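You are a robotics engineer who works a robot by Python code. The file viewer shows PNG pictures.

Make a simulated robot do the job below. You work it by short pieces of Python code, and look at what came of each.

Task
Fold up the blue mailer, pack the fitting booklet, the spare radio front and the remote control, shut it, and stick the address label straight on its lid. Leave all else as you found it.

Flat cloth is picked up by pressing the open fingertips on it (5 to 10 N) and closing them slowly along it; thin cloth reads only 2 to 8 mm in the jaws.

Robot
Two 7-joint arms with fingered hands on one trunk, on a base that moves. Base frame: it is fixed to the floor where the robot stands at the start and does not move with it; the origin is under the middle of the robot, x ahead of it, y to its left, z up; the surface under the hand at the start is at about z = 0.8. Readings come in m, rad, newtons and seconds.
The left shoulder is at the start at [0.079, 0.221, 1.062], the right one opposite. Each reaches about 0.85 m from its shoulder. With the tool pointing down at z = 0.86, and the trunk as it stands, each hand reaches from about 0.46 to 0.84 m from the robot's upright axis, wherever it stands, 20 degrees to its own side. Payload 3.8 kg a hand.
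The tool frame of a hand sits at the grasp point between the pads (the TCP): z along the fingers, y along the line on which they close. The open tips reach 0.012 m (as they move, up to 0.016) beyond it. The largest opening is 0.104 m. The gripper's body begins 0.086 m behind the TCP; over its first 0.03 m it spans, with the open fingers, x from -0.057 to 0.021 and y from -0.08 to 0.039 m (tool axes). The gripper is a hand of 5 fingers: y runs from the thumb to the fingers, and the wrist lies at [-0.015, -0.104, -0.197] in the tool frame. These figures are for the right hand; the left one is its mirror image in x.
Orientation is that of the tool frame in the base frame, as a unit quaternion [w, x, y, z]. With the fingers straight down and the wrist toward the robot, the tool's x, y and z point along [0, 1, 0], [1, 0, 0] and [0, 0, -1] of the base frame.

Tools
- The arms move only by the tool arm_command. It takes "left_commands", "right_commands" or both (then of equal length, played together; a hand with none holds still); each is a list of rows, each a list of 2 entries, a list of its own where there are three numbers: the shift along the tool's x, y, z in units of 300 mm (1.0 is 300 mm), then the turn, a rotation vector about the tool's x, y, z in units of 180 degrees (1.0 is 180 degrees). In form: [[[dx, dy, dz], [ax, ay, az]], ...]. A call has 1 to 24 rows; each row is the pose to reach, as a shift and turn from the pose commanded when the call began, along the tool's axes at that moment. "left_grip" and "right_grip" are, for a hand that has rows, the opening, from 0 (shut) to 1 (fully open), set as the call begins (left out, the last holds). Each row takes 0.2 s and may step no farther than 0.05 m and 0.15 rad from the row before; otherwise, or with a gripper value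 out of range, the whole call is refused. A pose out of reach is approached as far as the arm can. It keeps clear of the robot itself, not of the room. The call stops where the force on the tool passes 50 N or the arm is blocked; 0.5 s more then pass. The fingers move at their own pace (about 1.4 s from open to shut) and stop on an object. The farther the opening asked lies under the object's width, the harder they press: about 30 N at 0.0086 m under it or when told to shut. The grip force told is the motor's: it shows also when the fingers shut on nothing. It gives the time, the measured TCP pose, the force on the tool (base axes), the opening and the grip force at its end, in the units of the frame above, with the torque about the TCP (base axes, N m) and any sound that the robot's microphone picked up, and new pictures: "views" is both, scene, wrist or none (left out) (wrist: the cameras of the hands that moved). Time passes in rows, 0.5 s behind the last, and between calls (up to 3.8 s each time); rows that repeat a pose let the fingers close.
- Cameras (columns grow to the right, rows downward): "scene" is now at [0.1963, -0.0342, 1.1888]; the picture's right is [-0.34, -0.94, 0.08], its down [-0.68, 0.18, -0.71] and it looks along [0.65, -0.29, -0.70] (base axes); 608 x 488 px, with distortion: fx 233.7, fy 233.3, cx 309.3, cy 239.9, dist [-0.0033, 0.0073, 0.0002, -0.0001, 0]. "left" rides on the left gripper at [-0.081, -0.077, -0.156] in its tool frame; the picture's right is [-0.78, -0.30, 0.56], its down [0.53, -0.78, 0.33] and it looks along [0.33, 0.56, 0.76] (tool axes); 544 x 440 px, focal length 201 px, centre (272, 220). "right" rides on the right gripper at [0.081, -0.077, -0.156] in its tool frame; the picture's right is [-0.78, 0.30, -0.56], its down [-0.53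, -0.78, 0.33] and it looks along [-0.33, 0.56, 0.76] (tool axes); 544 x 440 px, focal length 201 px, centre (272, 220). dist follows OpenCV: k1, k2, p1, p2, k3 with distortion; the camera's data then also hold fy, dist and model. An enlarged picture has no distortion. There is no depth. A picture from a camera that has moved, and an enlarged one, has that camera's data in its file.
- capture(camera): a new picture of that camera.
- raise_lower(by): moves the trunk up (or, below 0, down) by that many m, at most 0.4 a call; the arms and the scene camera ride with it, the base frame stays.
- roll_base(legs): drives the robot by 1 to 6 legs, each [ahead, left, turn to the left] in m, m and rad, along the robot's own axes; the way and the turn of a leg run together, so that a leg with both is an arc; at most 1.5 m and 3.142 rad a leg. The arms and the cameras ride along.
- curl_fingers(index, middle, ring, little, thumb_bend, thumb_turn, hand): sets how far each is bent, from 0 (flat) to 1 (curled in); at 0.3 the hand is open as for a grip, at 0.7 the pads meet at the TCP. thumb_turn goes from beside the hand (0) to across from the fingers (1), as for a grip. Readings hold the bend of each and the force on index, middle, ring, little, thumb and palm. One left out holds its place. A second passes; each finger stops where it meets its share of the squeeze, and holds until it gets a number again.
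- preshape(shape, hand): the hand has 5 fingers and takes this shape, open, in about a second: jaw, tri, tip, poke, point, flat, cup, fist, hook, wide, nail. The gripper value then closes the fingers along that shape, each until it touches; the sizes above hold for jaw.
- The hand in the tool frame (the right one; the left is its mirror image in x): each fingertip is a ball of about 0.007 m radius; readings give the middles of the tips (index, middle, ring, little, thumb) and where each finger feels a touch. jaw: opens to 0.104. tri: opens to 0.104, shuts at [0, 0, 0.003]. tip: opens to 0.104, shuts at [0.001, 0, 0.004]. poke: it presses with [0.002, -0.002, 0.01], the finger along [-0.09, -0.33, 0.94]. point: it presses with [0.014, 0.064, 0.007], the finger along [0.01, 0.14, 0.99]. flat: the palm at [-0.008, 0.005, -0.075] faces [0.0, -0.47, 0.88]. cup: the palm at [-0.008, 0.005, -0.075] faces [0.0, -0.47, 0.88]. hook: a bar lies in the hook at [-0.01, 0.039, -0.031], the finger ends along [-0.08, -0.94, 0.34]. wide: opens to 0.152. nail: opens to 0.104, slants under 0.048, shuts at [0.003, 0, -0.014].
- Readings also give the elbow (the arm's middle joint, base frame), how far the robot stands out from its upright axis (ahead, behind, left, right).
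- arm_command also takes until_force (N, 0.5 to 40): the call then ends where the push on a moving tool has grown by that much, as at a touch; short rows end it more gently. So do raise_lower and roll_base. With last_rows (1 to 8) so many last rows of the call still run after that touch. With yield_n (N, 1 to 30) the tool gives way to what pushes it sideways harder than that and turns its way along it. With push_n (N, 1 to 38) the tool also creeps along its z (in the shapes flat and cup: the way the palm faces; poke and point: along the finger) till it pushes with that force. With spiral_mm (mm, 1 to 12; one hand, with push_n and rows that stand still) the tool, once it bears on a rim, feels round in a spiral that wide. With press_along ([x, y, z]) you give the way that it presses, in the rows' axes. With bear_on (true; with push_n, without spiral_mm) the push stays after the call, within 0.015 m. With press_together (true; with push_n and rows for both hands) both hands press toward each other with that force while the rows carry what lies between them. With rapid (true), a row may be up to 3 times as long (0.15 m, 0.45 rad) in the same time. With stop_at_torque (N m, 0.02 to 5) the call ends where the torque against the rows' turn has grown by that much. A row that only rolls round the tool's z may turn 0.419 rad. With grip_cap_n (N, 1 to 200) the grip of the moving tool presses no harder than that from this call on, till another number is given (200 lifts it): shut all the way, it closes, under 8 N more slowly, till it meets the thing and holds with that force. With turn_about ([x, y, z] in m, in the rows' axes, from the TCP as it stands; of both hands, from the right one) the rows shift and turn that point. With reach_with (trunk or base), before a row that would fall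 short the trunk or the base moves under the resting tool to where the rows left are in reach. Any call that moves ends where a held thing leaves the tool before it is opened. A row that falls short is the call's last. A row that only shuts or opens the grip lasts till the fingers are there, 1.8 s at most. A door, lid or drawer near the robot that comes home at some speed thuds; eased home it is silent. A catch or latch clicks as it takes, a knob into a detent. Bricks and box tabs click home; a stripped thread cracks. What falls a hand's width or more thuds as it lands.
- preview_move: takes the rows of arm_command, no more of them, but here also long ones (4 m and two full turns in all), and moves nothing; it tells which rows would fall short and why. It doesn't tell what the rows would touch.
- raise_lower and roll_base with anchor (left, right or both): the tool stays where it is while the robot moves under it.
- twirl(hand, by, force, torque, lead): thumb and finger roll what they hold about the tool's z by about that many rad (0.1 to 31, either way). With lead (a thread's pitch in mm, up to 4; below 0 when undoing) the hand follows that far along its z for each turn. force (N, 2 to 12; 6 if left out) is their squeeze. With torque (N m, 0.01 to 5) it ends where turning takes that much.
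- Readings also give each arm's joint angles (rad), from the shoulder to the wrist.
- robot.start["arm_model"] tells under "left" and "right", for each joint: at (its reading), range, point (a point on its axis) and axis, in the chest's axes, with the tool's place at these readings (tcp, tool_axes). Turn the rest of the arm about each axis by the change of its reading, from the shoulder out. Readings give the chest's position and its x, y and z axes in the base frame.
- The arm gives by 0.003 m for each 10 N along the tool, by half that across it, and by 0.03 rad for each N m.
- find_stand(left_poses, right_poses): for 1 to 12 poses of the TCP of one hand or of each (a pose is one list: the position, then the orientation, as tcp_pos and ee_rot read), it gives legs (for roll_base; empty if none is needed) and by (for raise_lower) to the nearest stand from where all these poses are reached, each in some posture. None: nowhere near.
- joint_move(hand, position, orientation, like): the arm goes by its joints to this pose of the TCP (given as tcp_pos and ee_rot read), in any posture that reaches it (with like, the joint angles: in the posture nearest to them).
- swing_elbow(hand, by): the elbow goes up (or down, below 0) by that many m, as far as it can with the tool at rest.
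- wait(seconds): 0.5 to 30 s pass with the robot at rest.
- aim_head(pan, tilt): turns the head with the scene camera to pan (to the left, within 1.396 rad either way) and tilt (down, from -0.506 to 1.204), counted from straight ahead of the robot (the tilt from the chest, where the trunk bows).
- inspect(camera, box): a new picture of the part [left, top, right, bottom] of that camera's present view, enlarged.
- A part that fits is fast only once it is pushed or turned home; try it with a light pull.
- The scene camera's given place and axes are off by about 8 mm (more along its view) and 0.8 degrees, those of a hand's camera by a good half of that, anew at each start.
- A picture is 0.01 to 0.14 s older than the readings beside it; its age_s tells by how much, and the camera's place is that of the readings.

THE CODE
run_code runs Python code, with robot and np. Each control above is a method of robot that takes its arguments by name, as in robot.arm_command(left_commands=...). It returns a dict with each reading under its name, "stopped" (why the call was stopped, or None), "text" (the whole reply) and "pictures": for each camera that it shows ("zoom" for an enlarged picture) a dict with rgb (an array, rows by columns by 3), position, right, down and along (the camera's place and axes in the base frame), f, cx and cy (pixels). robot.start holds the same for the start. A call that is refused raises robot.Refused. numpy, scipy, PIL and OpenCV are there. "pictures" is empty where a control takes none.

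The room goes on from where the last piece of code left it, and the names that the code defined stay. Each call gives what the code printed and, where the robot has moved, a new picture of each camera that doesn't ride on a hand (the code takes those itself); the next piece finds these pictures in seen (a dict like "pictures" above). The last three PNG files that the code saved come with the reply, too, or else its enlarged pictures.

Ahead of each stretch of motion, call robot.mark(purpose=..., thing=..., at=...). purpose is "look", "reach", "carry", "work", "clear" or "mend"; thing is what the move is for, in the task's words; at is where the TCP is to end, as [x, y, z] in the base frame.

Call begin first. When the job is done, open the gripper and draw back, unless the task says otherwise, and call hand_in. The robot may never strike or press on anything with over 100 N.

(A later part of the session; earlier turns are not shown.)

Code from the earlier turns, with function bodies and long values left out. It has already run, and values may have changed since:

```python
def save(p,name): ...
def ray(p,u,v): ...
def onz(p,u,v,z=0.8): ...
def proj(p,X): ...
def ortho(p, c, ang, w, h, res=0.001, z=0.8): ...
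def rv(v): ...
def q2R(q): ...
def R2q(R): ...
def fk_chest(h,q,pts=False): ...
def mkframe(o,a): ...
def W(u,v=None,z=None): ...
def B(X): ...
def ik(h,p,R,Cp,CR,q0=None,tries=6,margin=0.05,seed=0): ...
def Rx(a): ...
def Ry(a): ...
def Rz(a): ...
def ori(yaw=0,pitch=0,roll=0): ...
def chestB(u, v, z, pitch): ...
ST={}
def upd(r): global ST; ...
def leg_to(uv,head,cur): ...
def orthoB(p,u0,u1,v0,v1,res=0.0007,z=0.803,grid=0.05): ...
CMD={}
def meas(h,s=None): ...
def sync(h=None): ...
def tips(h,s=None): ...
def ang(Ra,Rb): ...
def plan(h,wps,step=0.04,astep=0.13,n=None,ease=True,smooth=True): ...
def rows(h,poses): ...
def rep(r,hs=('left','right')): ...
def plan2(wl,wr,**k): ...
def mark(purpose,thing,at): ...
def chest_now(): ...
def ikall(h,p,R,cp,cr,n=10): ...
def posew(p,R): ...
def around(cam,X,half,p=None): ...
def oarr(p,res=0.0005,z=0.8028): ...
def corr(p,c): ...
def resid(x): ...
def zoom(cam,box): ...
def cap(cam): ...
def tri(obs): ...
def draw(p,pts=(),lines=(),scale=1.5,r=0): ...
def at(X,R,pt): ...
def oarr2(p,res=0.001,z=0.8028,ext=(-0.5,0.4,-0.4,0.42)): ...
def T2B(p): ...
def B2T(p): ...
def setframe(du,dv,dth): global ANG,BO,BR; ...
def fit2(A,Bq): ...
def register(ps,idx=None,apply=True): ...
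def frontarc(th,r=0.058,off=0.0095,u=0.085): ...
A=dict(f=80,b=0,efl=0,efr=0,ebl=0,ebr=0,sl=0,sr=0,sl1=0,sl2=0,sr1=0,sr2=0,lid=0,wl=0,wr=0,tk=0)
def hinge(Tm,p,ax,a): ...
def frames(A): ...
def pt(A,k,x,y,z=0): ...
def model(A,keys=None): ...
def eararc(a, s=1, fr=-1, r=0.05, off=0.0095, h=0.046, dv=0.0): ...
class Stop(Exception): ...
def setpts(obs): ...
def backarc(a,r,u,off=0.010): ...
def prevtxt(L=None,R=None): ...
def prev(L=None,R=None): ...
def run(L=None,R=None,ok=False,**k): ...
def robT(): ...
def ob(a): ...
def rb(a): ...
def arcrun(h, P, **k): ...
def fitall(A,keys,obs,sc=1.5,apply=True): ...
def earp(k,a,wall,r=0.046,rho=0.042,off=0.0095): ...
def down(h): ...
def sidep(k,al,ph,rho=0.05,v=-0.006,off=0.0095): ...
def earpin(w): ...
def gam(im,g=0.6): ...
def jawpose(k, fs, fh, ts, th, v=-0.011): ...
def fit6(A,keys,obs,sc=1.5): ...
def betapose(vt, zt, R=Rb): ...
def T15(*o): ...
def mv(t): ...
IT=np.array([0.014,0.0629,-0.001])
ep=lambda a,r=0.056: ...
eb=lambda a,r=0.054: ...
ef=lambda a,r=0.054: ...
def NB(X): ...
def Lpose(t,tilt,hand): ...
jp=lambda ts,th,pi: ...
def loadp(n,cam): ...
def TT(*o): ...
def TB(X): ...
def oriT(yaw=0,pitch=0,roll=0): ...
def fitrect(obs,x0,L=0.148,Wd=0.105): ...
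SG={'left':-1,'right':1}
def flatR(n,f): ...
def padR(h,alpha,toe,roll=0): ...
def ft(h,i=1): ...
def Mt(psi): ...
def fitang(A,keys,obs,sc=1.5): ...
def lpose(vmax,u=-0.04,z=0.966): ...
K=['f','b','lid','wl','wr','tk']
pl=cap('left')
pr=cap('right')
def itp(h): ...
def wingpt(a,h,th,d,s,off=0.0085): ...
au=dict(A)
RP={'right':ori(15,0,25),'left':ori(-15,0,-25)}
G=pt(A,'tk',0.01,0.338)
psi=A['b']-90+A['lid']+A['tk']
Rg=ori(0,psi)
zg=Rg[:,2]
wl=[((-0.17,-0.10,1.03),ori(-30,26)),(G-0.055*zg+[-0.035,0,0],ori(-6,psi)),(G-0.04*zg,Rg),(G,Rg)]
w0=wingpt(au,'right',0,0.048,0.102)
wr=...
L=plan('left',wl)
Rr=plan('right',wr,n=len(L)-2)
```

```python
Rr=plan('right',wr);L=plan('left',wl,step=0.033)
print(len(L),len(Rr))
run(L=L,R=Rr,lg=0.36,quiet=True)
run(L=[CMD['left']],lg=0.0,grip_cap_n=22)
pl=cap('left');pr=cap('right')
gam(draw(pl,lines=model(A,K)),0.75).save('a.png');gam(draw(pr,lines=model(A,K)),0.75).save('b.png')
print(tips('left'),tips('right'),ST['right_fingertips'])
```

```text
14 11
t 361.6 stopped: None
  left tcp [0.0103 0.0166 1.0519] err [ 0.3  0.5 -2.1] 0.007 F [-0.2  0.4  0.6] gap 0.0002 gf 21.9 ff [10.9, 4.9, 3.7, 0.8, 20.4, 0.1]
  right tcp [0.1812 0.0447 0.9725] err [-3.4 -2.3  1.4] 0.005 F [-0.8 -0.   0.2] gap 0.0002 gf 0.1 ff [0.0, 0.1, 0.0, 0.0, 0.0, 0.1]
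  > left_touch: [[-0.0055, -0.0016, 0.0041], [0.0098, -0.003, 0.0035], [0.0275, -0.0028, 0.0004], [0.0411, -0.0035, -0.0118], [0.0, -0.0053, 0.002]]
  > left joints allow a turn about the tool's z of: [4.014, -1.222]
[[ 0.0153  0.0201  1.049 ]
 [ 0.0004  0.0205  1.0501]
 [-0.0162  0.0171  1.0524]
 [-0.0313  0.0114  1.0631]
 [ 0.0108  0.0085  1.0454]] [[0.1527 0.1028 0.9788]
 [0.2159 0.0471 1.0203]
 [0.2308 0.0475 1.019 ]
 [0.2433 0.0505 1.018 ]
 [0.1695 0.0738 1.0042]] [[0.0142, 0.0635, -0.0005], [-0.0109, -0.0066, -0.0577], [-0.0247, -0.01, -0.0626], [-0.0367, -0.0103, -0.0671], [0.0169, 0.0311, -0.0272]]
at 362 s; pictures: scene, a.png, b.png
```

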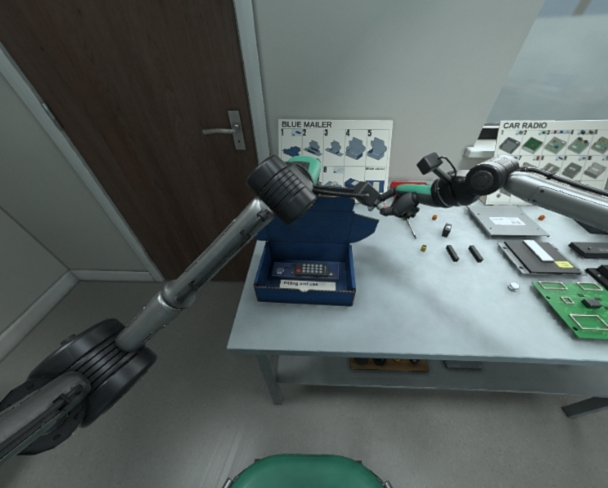

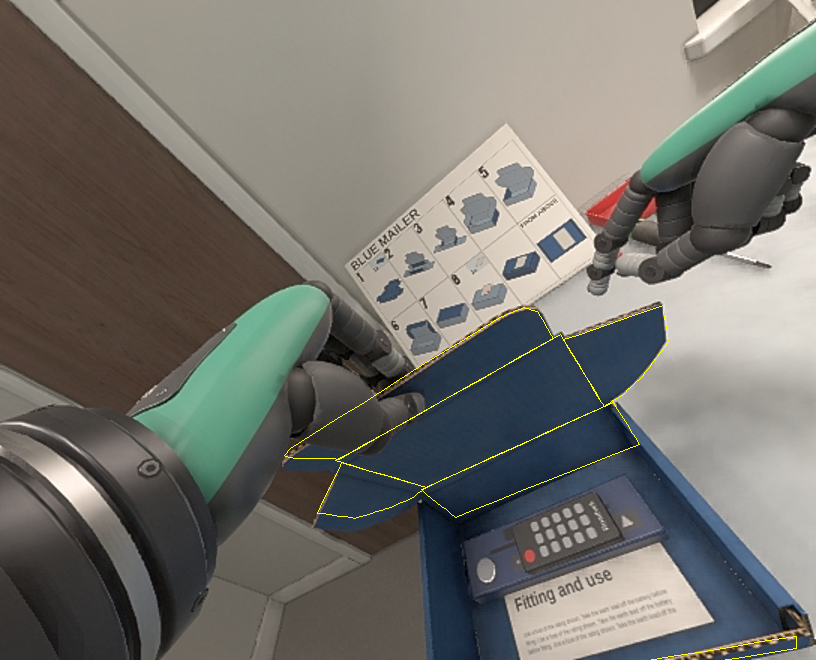

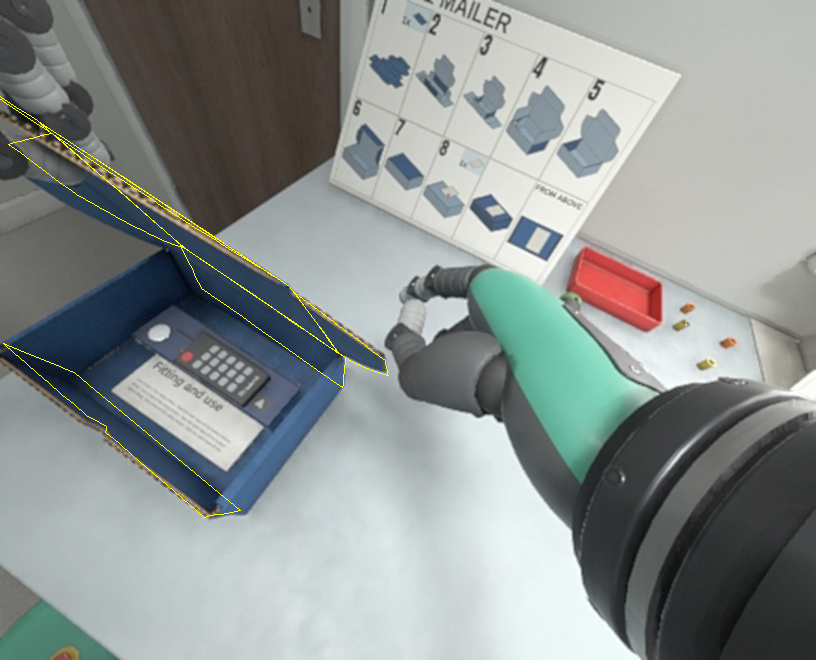

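```python
X=T15((pl,651,270),(pr,399,342));print('thumb IP',X, 'rel tip',X-tips('right')[0], 'tool',meas('right')[1].T@(X-meas('right')[0]))
X=T15((pl,597,286),(pr,406,297));print('index tip',X)
zz=around('left',tips('right')[4],50,pl);gam(draw(zz),0.75).save('a.png')
zz=around('scene',tips('right')[4],50);gam(draw(zz),0.75).save('b.png')
```

```text
Traceback (most recent call last):
  File "code198", line 2, in <module>
    X=T15((pl,651,270),(pr,399,342));print('thumb IP',X, 'rel tip',X-tips('right')[0], 'tool',meas('right')[1].T@(X-meas('right')[0]))
                                                                   ~^~~~~~~~~~~~~~~~~
ValueError: setting an array element with a sequence. The requested array has an inhomogeneous shape after 1 dimensions. The detected shape was (2,) + inhomogeneous part.
at 362 s; pictures: none, as the robot has not moved
```

```python
X=T15((pl,651,270),(pr,399,342));print('thumb IP',X)
X=T15((pl,597,286),(pr,406,297));print('index tip',X)
zz=around('left',tips('right')[4],50,pl);gam(draw(zz),0.75).save('a.png')
zz=around('scene',tips('right')[4],50);gam(draw(zz),0.75).save('b.png')
```

```text
thumb IP (array([0.1721, 0.0499, 1.0089]), [1.6, 1.6])
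index tip (array([0.1526, 0.0957, 0.9853]), [0.7, 0.7])
at 362 s; pictures: a.png, b.png
```

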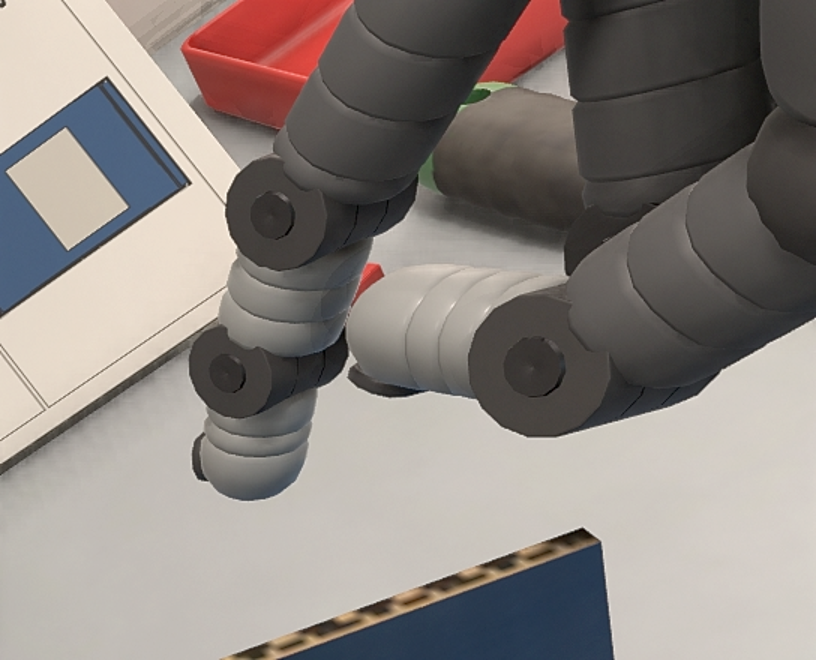

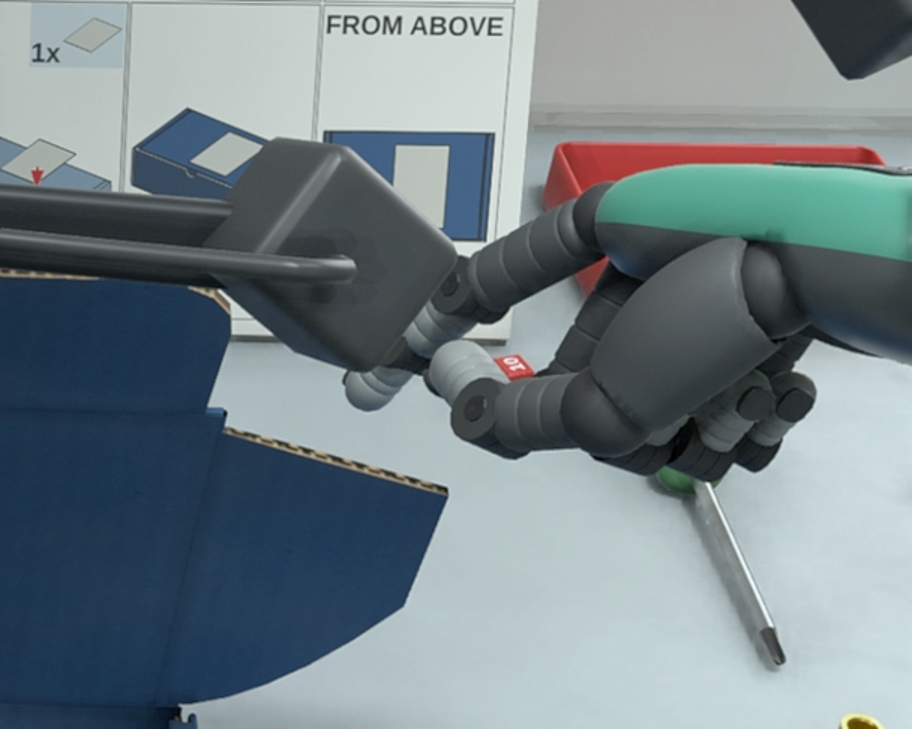

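```python
hinge0=pt(A,'lid',0,0.145)
p0,R0=CMD['left']
def rotabout(p,R,c,M): return (c+M@(p-c),M@R)
P=[rotabout(p0,R0,hinge0,Rx(-17.8*f)) for f in (0.15,0.4,0.65,0.88,1)]
print(P[-1][0],pt(au,'tk',0.01,0.338))
mark('work','blue mailer lid',P[-1][0])
run(L=P,quiet=True)
d=(hinge0-CMD['left'][0])*[0,1,1];d/=np.linalg.norm(d)
run(L=[CMD['left']]*3,push_n=7,bear_on=True,press_along=[float(x) for x in CMD['left'][1].T@d])
pl=cap('left');pr=cap('right');ps=cap('scene')
au=dict(A);au['lid']=1.5
gam(draw(pl,lines=model(au,K)),0.75).save('a.png');gam(draw(pr,lines=model(au,K)),0.75).save('b.png')
```

```text
[0.01   0.0746 1.0644] [0.01   0.0747 1.0644]
t 363.9 stopped: None
  left tcp [0.009  0.0747 1.0617] err [-1.   0.1 -2.7] 0.002 F [-0.5 -1.1  5.6] gap 0.0002 gf 21.9 ff [13.9, 4.3, 4.0, 0.1, 21.9, 0.0]
  right tcp [0.182  0.0444 0.9719] err [-2.6 -2.6  0.8] 0.004 F [-0.   1.1  0.9] gap 0.0002 gf 0.0 ff [0.2, 0.1, 0.0, 0.1, 0.0, 0.0]
  > left_touch: [[-0.0077, -0.0019, 0.0047], [0.0108, -0.0032, 0.0029], [0.0261, -0.0039, 0.0002], -, [-0.0014, -0.0047, 0.0019]]
  > left joints allow a turn about the tool's z of: [1.92, -1.222]
at 364 s; pictures: scene, a.png, b.png
```

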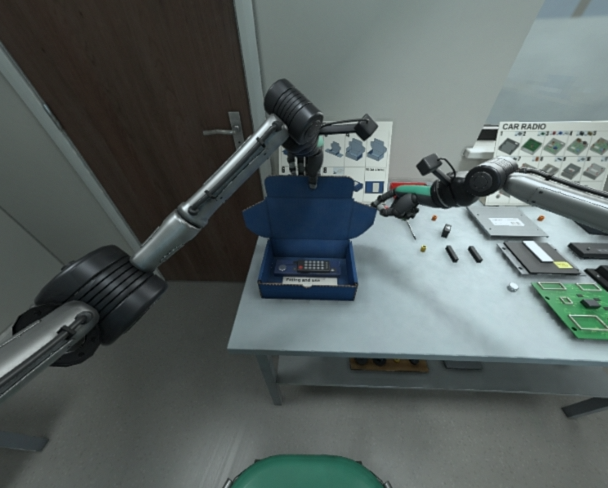

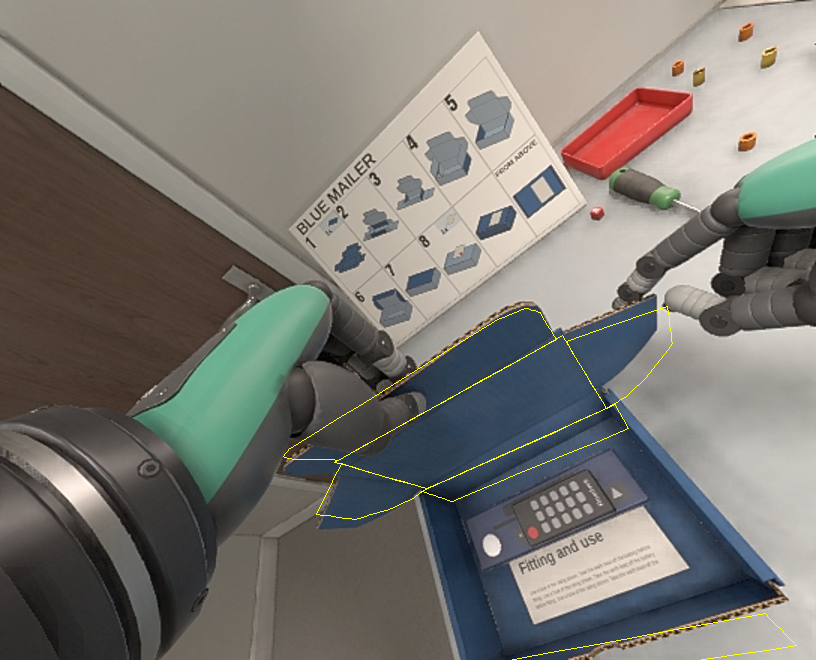

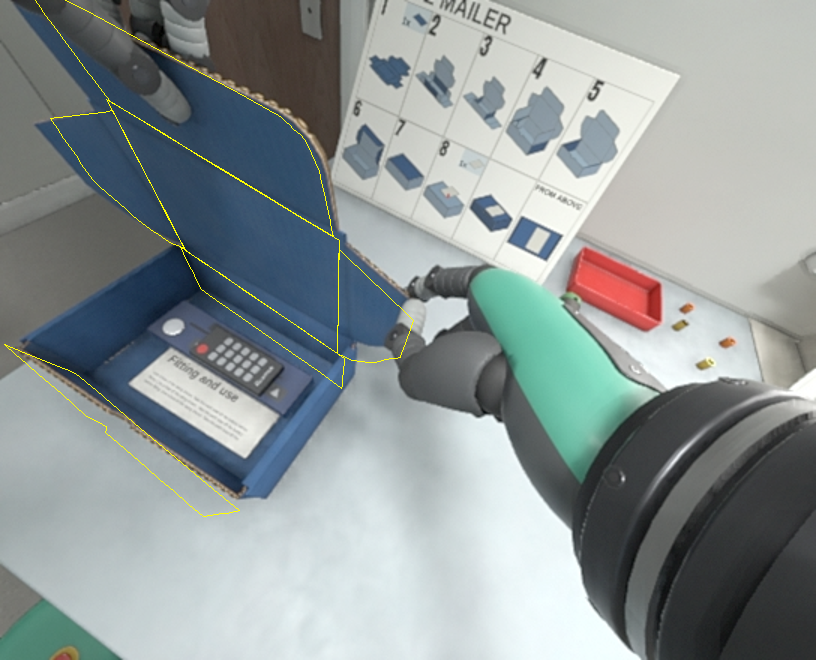

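```python
zs=around('scene',(0,0.03,0.93),100,ps);gam(draw(zs),0.8).save('c.png')
gam(draw(pl),0.75).save('a.png');gam(draw(pr),0.75).save('b.png')
```

```text
at 364 s; pictures: c.png, a.png, b.png
```

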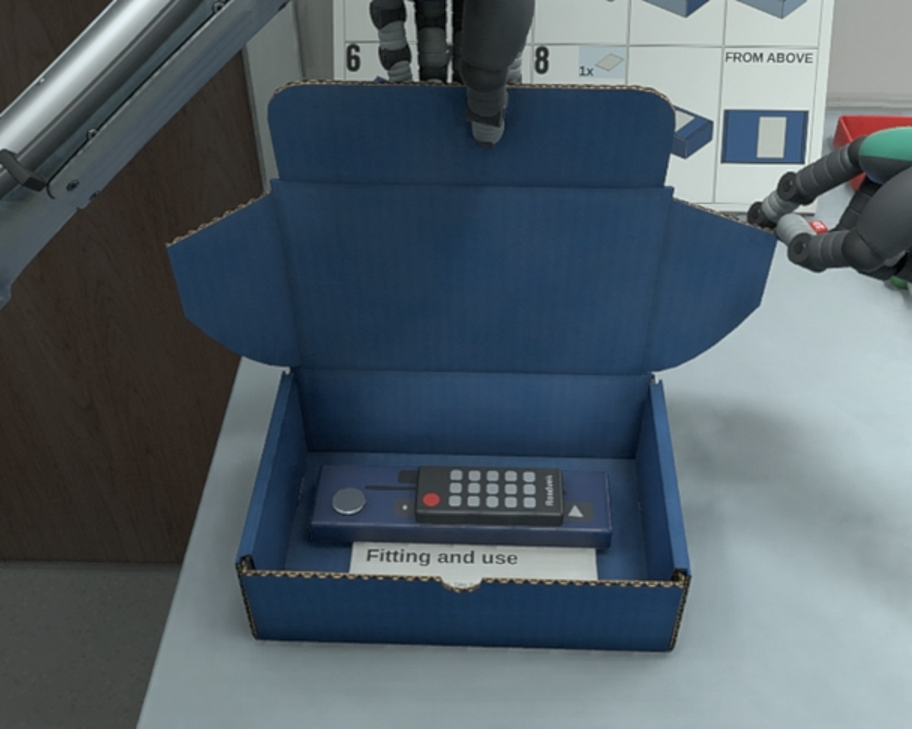

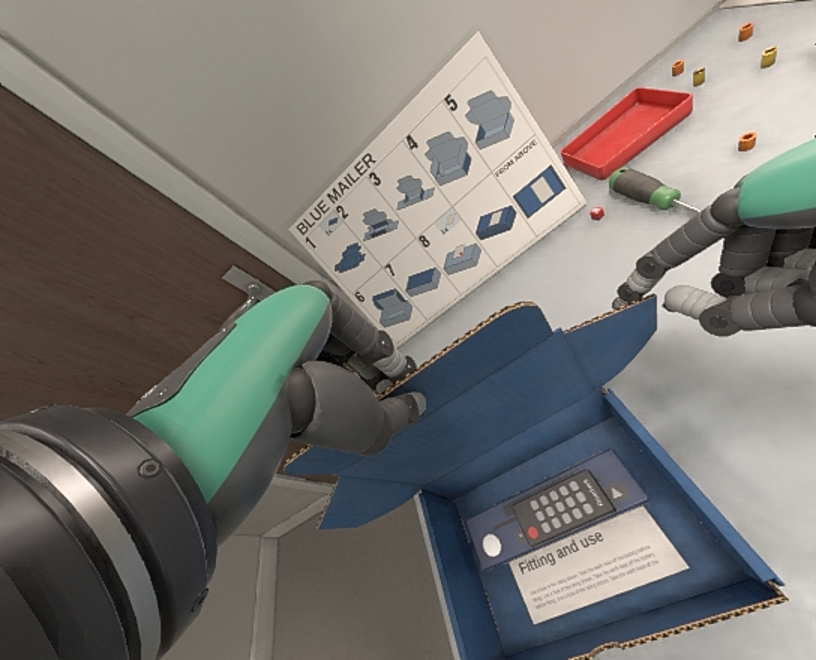

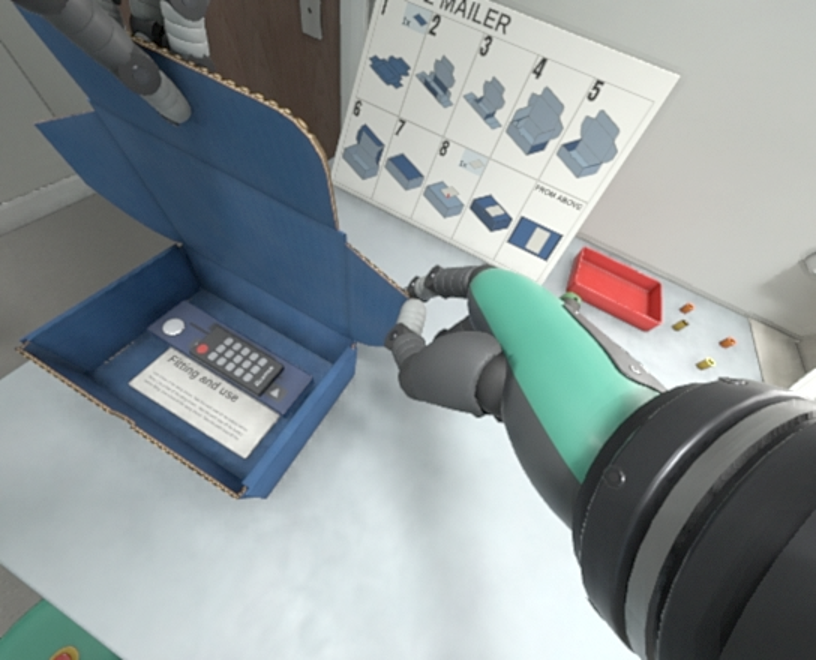

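```python
obs=[(zs,245,573,'f',-115,-144.5),(zs,681,582,'f',115,-144.5),(zs,257,638,'base',-116,-75),(zs,669,650,'base',116,-75),(zs,299,369,'lid',-106.5,145),(zs,650,372,'lid',106.5,145),(zs,272,180,'lid',-106.5,288.5),(zs,673,187,'lid',106.5,288.5),
(zs,167,245,'wl',-168.5,259),(zs,185,316,'wl',-168.5,208),(zs,776,234,'wr',168.5,259),(zs,761,302,'wr',168.5,208),(zs,307,82,'tk',-84,353),(zs,637,88,'tk',84,353),
(pl,654,295,'wr',168.5,259),(pl,657,329,'wr',168.5,208),(pl,560,329,'lid',106.5,288.5),(pl,318,528,'wl',-168.5,259),(pl,780,598,'f',115,-144.5),
(pr,35,123,'wl',-168.5,259),(pr,345,233,'lid',106.5,288.5),(pr,22,350,'f',-115,-144.5),(pr,240,497,'f',115,-144.5)]
A.update(lid=5)
fitall(A,['lid','wl','wr','tk'],obs)
print(tips('right')[0],wingpt(A,'right',A['wr'],0.048,0.102),tips('left'),pt(A,'tk',0,0.338))
```

```text
[ 5.6 12.6  4.3] {'lid': 7.0, 'wl': 20.2, 'wr': 1.8, 'tk': 6.4} res mm [-1.2 -0.5  0.9  0.4  2.1  0.6 -1.3 -0.3  2.6 -0.3 -6.5  2.   0.1  0.8 -1.6  0.4 -0.   1.5  0.2  0.4  0.1  1.  -1.6  1.6 -4.6  0.1  2.7 -0.5 -0.3
  0.4 -1.3 -0.4 -1.6 -0.2  1.3 -1.6  1.  -3.1  3.2  2.9  0.7  1.4 -2.  -0.9 -0.2  0.8]
box in table frame [-0.1137  0.0175] -0.22592333220463973
[0.1543 0.0787 0.9783] [0.1547 0.0793 0.9745] [[ 0.0159  0.0641  1.0582]
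 [-0.0026  0.0653  1.0593]
 [-0.0188  0.064   1.0614]
 [-0.0336  0.0631  1.073 ]
 [ 0.0084  0.0518  1.0579]] [0.     0.0614 1.0643]
at 364 s; pictures: none, as the robot has not moved
```

```python
def wpath(h,ths,d=0.048,s=0.103,a=None,R=None):
    a=a or A;R=RP[h] if R is None else R
    return [at(wingpt(a,h,t,d,s),R,itp(h)) for t in ths]
mark('work','blue mailer lid wing',wpath('right',[107])[0][0])
P=wpath('right',[8,18,29,40,50])
run(R=P)
pl=cap('left');ps=cap('scene');a=dict(A);a['wr']=50
zs=around('scene',(0,0.03,0.93),100,ps);gam(draw(zs,lines=model(a,K)),0.8).save('b.png');gam(draw(pl,lines=model(a,K)),0.75).save('a.png')
```

```text
t 365.4 stopped: None
  left tcp [0.0083 0.0614 1.0619] err [ 0.2 -0.2  0.2] 0.004 F [-1.1 -3.9  5.8] gap 0.0002 gf 21.7 ff [12.5, 4.1, 4.1, 0.8, 23.5, 0.0]
  right tcp [ 0.1717 -0.0183  0.9678] err [-0.3 -1.7  1.4] 0.009 F [-0.5  3.8  1.2] gap 0.096 gf 0.0 ff [2.8, 0.1, 0.0, 0.0, 0.0, 0.1]
  > left_touch: [[-0.0069, -0.0027, 0.004], [0.0113, -0.0027, 0.0033], [0.0269, -0.0033, -0.0001], [0.0423, -0.0049, -0.012], [-0.0013, -0.0055, 0.0023]]
  > right_touch: [[0.0167, 0.0611, 0.001], -, -, -, -]
  > right joints allow a turn about the tool's z of: [2.967, -2.269]
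at 366 s; pictures: scene, b.png, a.png
```

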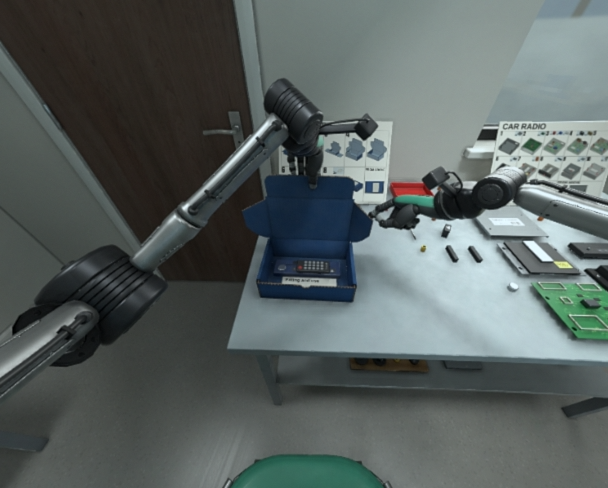

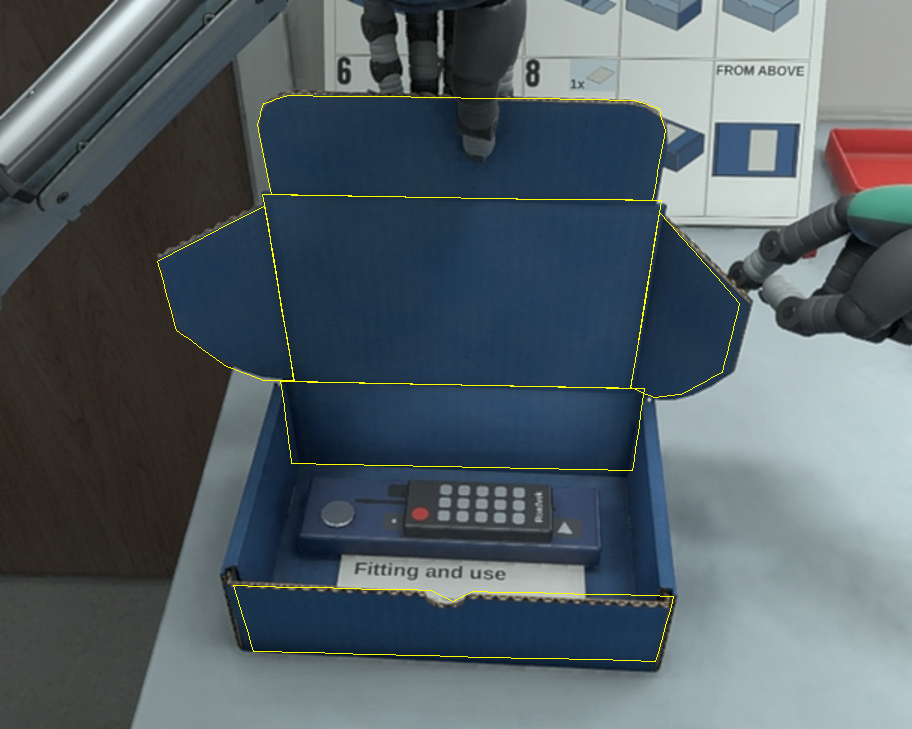

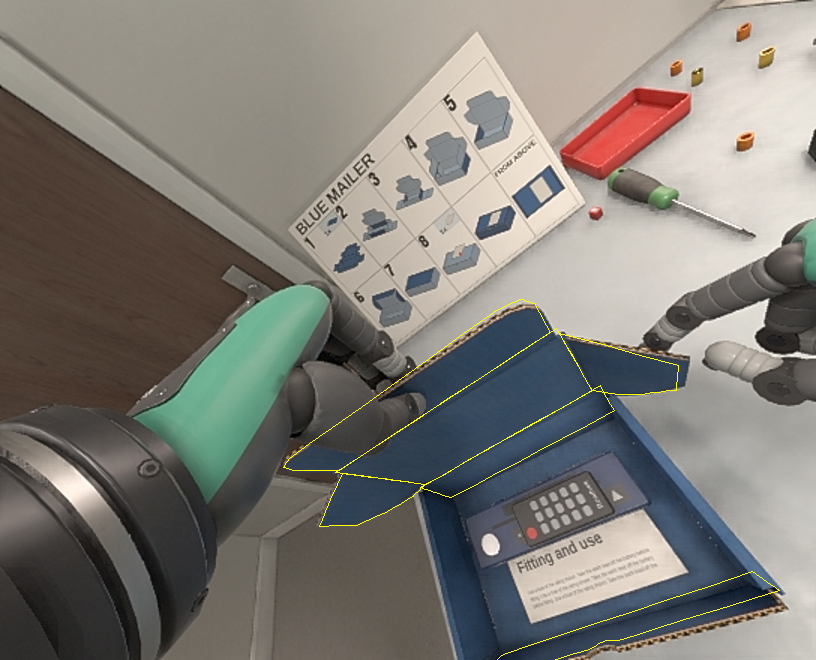

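```python
P=[(p+[0,-0.002,0],R) for p,R in wpath('right',[62,75,88,100,109,115])]
run(R=P)
pl=cap('left');ps=cap('scene');pr=cap('right')
zs=around('scene',(0,0.03,0.93),100,ps);gam(draw(zs),0.8).save('b.png');gam(draw(pl),0.75).save('a.png');gam(draw(pr),0.75).save('c.png')
```

```text
t 367.3 stopped: None
  left tcp [0.0081 0.0621 1.0617] err [0.1 0.4 0. ] 0.004 F [-0.2  0.   5.3] gap 0.0002 gf 22.1 ff [13.5, 4.2, 4.4, 0.5, 22.0, 0.0]
  right tcp [ 0.1221 -0.0359  0.9661] err [ 0.1 -1.6  0.7] 0.008 F [ 1.7 -1.1 -0.3] gap 0.096 gf 0.0 ff [1.9, 0.0, 0.0, 0.0, 0.0, 0.0]
  > left_touch: [[-0.007, -0.0019, 0.0046], [0.0101, -0.0033, 0.0043], [0.0263, -0.0045, -0.0006], [0.0421, -0.0056, -0.0134], [-0.0013, -0.0061, 0.0024]]
  > right_touch: [[0.0171, 0.0649, 0.0072], -, -, -, -]
  > right joints allow a turn about the tool's z of: [2.793, -3.142]
at 367 s; pictures: scene, b.png, a.png, c.png
```

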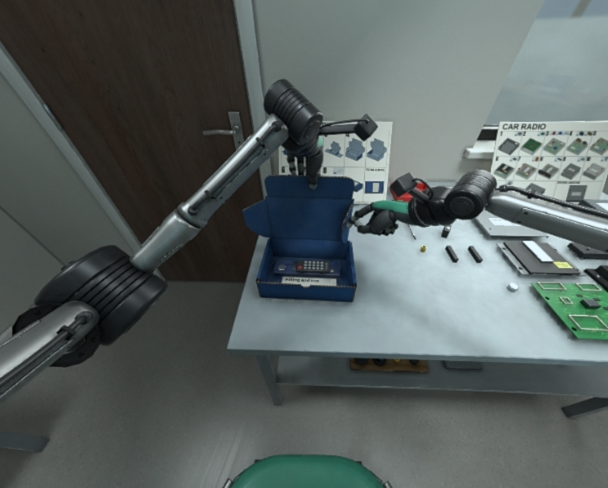

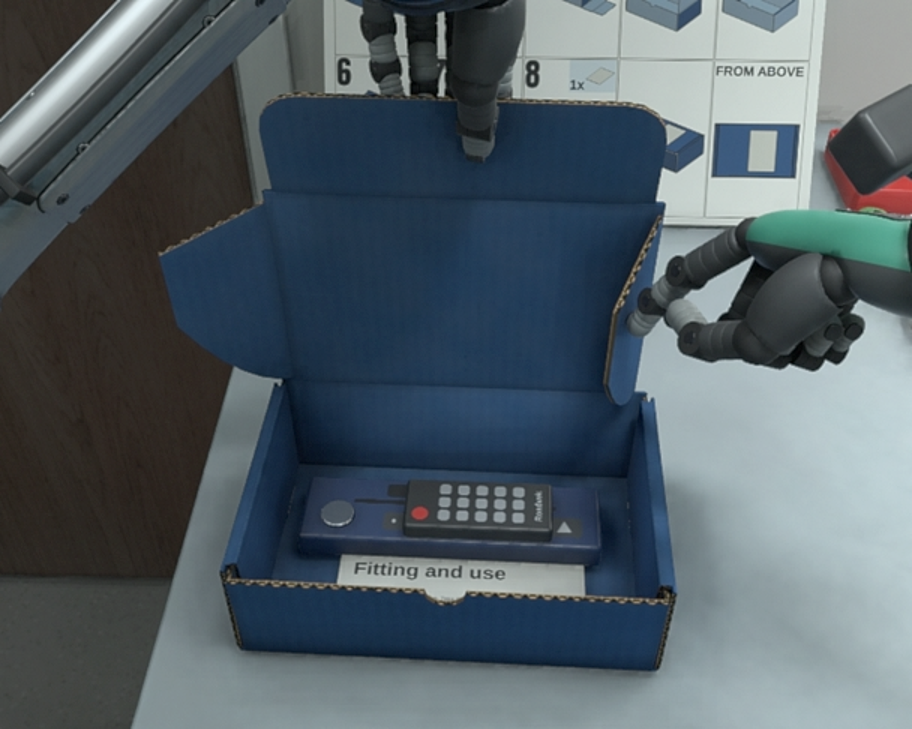

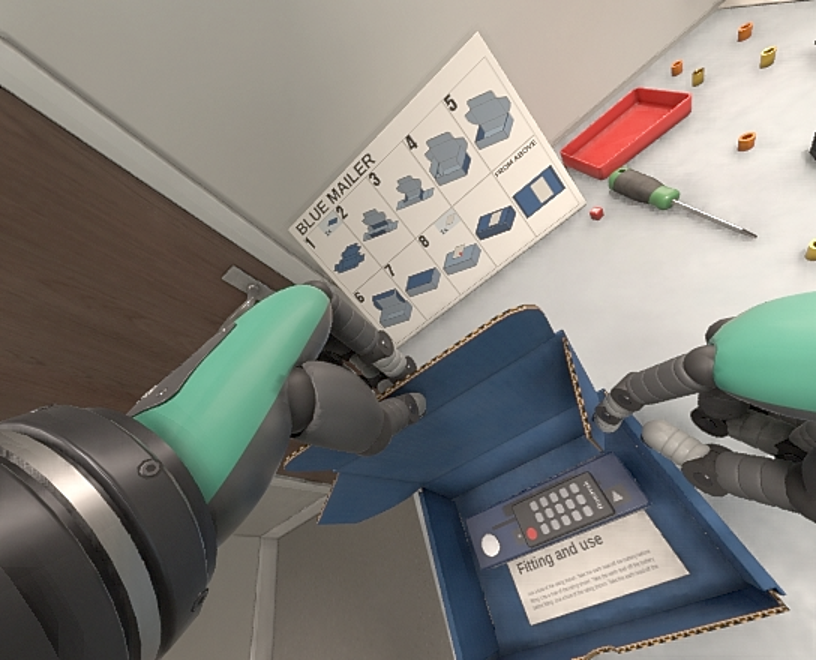

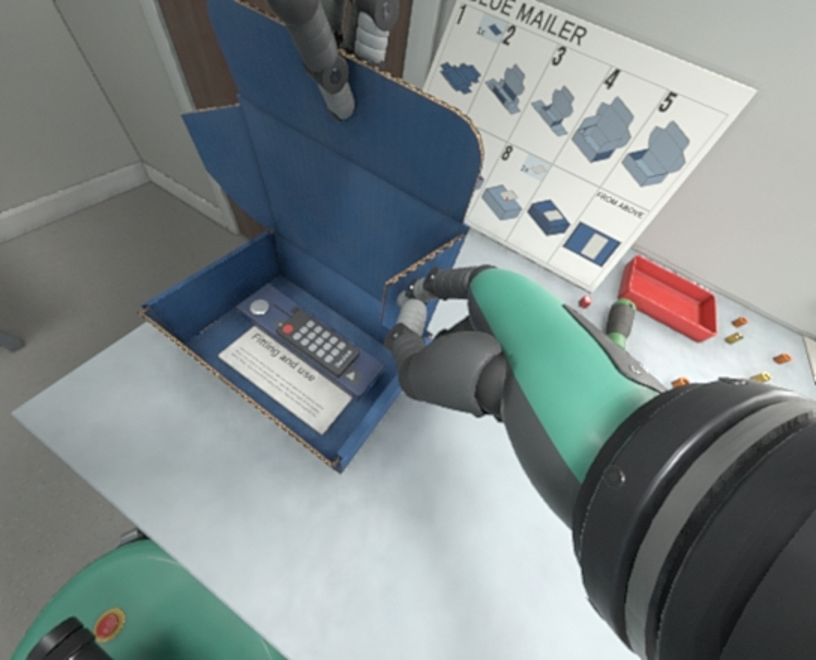

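```python
obs=[(zs,229,581,'f',-115,-144.5),(zs,665,601,'f',115,-144.5),(zs,242,648,'base',-116,-75),(zs,655,669,'base',116,-75),(zs,288,378,'lid',-106.5,145),(zs,263,190,'lid',-106.5,288.5),(zs,663,203,'lid',106.5,288.5),
(zs,159,254,'wl',-168.5,259),(zs,176,326,'wl',-168.5,208),(zs,614,315,'wr',168.5,259),(zs,606,386,'wr',168.5,208),(zs,298,94,'tk',-84,353),(zs,630,103,'tk',84,353),
(pl,589,435,'wr',168.5,259),(pl,560,333,'lid',106.5,288.5),(pl,317,523,'wl',-168.5,259),(pl,780,606,'f',115,-144.5),
(pr,182,114,'wl',-168.5,259),(pr,385,283,'wr',168.5,259),(pr,141,316,'f',-115,-144.5),(pr,337,469,'f',115,-144.5)]
A.update(wr=110)
fitall(A,['lid','wl','wr','tk'],obs)
print(tips('right')[0],wingpt(A,'right',A['wr'],0.048,0.102),tips('left')[[0,4]],pt(A,'tk',0,0.338))
CAM={'left':np.array([-0.081,-0.077,-0.156]),'right':np.array([0.081,-0.077,-0.156])}
for o in ((15,0,25),(35,5,25),(45,10,15),(60,15,10)):
    p,R=at((0.1145,-0.02,0.881),ori(*o),itp('right'));print(o,'cam',p+R@CAM['right'],'wrist',p+R@[-0.015,-0.104,-0.197],'dir',R[:,2],prevtxt(R=plan('right',[(p,R)])))
for pi in (45,60,75,90):
    R=ori(0,pi);p=np.array([0.01,0.035,1.015]);print(pi,'camL',p+R@CAM['left'],'wrist',p+R@[0.015,-0.104,-0.197])
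```

```text
[-2.2 -0.8 -1.5] {'lid': 6.3, 'wl': 20.7, 'wr': 113.0, 'tk': 7.2} res mm [-1.5  1.1  0.6  1.   1.8  1.2 -2.3  0.2  3.8  1.8  0.1  1.1 -1.4  0.4 -0.5  1.7  0.1  0.4 -0.1 -0.1 -0.7 -0.6 -5.1 -0.1  1.  -0.2 -0.2  1.8 -0.8
 -1.2  1.2 -0.5  0.8 -1.4  1.2 -0.1  2.5  1.2  0.8 -3.5 -1.5 -2.8]
box in table frame [-0.1159  0.0166] -1.6864909406143358
[0.0969 0.0207 0.9713] [0.0955 0.0261 0.9719] [[0.0165 0.0658 1.0582]
 [0.0092 0.0533 1.058 ]] [0.     0.0629 1.0643]
(15, 0, 25) cam [ 0.1553 -0.1539  1.0498] wrist [ 0.2631 -0.153   1.0464] dir [-0.4082 -0.1094 -0.9063] every row is in reach
(35, 5, 25) cam [ 0.2068 -0.1435  1.037 ] wrist [ 0.3075 -0.1054  1.0312] dir [-0.3915 -0.1777 -0.9029] every row is in reach
(45, 10, 15) cam [ 0.215  -0.1553  1.0212] wrist [ 0.3087 -0.1029  1.0311] dir [-0.3016 -0.0644 -0.9513] every row is in reach
(60, 15, 10) cam [ 0.2488 -0.1427  1.0035] wrist [ 0.3275 -0.0707  1.0194] dir [-0.3076 -0.0229 -0.9513] every row is in reach
45 camL [ 0.091  -0.1298  1.0709] wrist [-0.005  -0.1778  1.0808]
60 camL [ 0.091  -0.1386  1.0263] wrist [-0.005  -0.1876  1.0234]
75 camL [ 0.091  -0.1356  0.981 ] wrist [-0.005  -0.1822  0.9655]
90 camL [ 0.091 -0.121  0.938] wrist [-0.005 -0.162  0.911]
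at 367 s; pictures: scene
```

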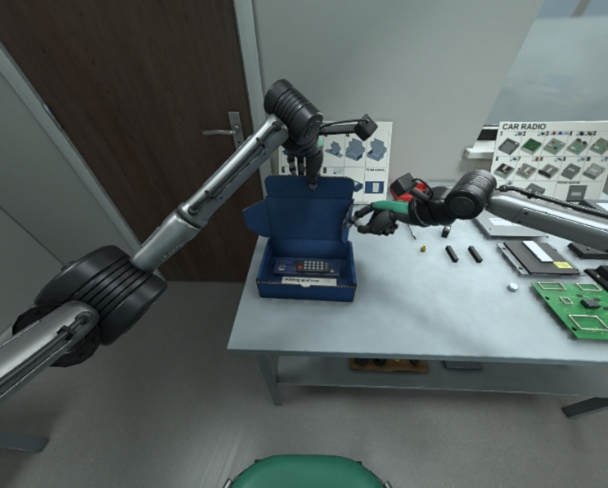

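```python
RH={'right':ori(45,12,12),'left':ori(-45,12,-12)}
it=itp('right')
tgt=at((0.114,-0.025,0.887),RH['right'],it)
mark('reach','blue mailer side wall',tgt[0])
P=plan('right',[at((0.118,0.018,0.972),RP['right'],it),at((0.14,0.01,0.968),ori(22,3,22),it),at((0.135,-0.02,0.935),ori(37,9,15),it),at((0.115,-0.025,0.902),RH['right'],it),tgt],step=0.03)
arcrun('right',P)
pl=cap('left');ps=cap('scene');pr=cap('right')
a=dict(A);a['wr']=60
zs=around('scene',(0,0.03,0.93),100,ps);gam(draw(zs,lines=model(a,K)),0.8).save('b.png');gam(draw(pl,lines=model(a,K)),0.75).save('a.png');gam(draw(pr,lines=model(a,K+['sr1'])),0.75).save('c.png')
```

```text
t 369.3 stopped: None
  left tcp [0.0087 0.0626 1.0615] err [-0.  -0.2 -0.2] 0.003 F [-0.3 -0.6  5. ] gap 0.0002 gf 22.4 ff [13.5, 4.2, 4.5, 0.0, 21.8, 0.0]
  right tcp [ 0.165  -0.0593  0.8711] err [-1.5 -0.9  1. ] 0.007 F [-0.9  0.4  0. ] gap 0.096 gf 0.1 ff [0.0, 0.0, 0.1, 0.0, 0.1, 0.1]
  > left_touch: [[-0.0065, -0.0015, 0.0031], [0.01, -0.0028, 0.0041], [0.0265, -0.005, -0.0004], -, [-0.0013, -0.0062, 0.0019]]
  > right joints allow a turn about the tool's z of: [0.0, -2.793]
at 369 s; pictures: scene, b.png, a.png, c.png
```

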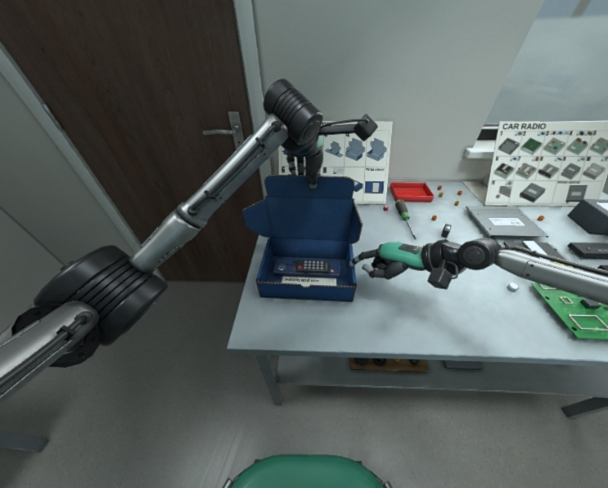

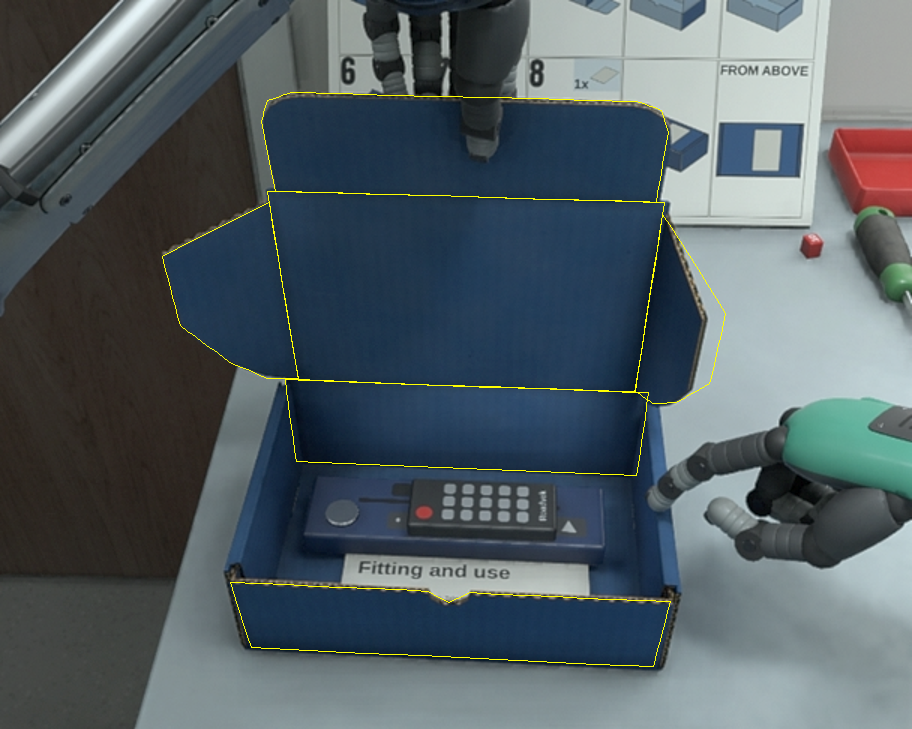

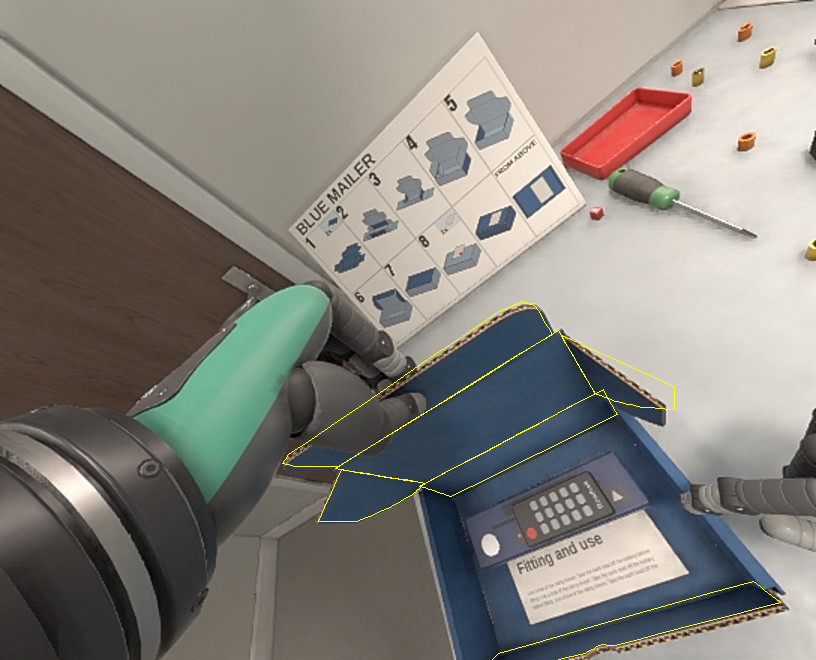

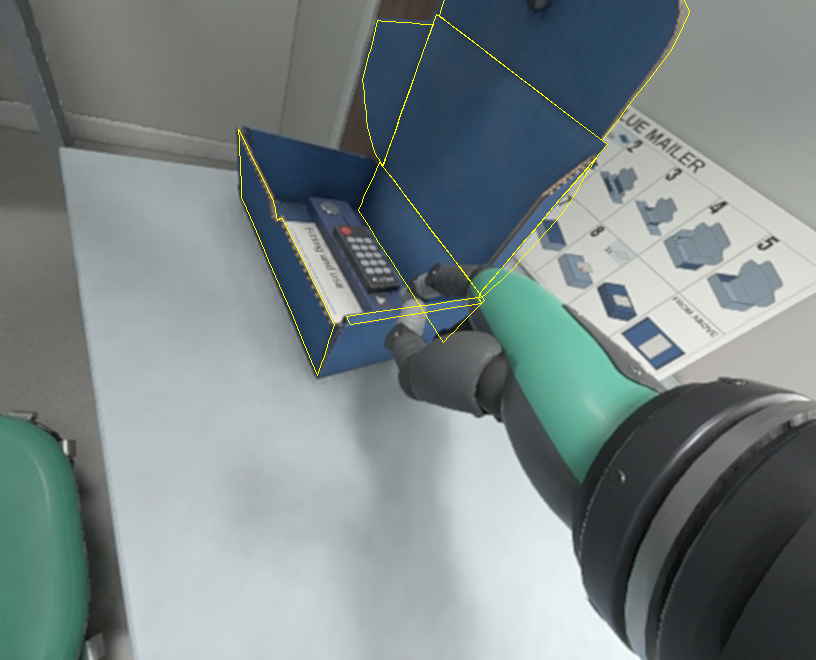

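```python
A['wr']=71
mark('work','blue mailer side wall',CMD['right'][0]-[0,0,0.006])
run(R=[CMD['right']]*3,push_n=13,bear_on=True,press_along=down('right'))
print(tips('right')[0])
sync('left')
pinT=np.array([0,-0.003,0.003]);p0,R0=CMD['left'];pin0=p0+R0@pinT
Fi=np.linalg.inv(frames(A)['tk']);q=(Fi@np.r_[pin0,1])[:3];print('pin in blank',q)
def tuckpose(phi,lid,lead):
    a=dict(A);a.update(tk=phi,lid=lid);psi=a['b']-90+lid+phi
    return at(pt(a,'tk',*q),ori(0,psi+lead),pinT)
phis=np.array([12,19,27,35,43,51,59,67,75,83,90,97.])
P=[tuckpose(f,6.3-19*(f-7)/90,np.interp(f,[7,25,45,97],[0,6,4,-3])) for f in phis]
print([round(ang(P[i][1],P[i+1][1]),3) for i in range(len(P)-1)],P[-1][0],prevtxt(L=P))
```

```text
t 370.4 stopped: None
  left tcp [0.0087 0.0626 1.0616] err [-0.  -0.2 -0.1] 0.003 F [ 0.8 -0.4  5.7] gap 0.0002 gf 22.2 ff [13.5, 4.2, 4.5, 0.0, 21.8, 0.0]
  right tcp [ 0.1624 -0.061   0.857 ] err [ -4.   -2.6 -13.1] 0.008 F [-0.8 -0.7  3.6] gap 0.0002 gf 0.0 ff [2.7, 0.1, 0.0, 0.0, 0.0, 0.1]
  > left_touch: [[-0.0065, -0.0023, 0.0045], [0.0106, -0.0033, 0.0042], [0.027, -0.0044, 0.0001], -, [-0.001, -0.0063, 0.002]]
  > right_touch: [[0.0125, 0.062, -0.0017], -, -, -, -]
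  > right joints allow a turn about the tool's z of: [0.0, -2.793]
[ 0.1066 -0.0264  0.8749]
pin in blank [0.0086 0.3323 0.0038]
[np.float64(0.137), np.float64(0.142), np.float64(0.096), np.float64(0.096), np.float64(0.093), np.float64(0.091), np.float64(0.091), np.float64(0.091), np.float64(0.091), np.float64(0.08), np.float64(0.08)] [0.0086 0.0724 1.0169] every row is in reach
at 370 s; pictures: scene
```

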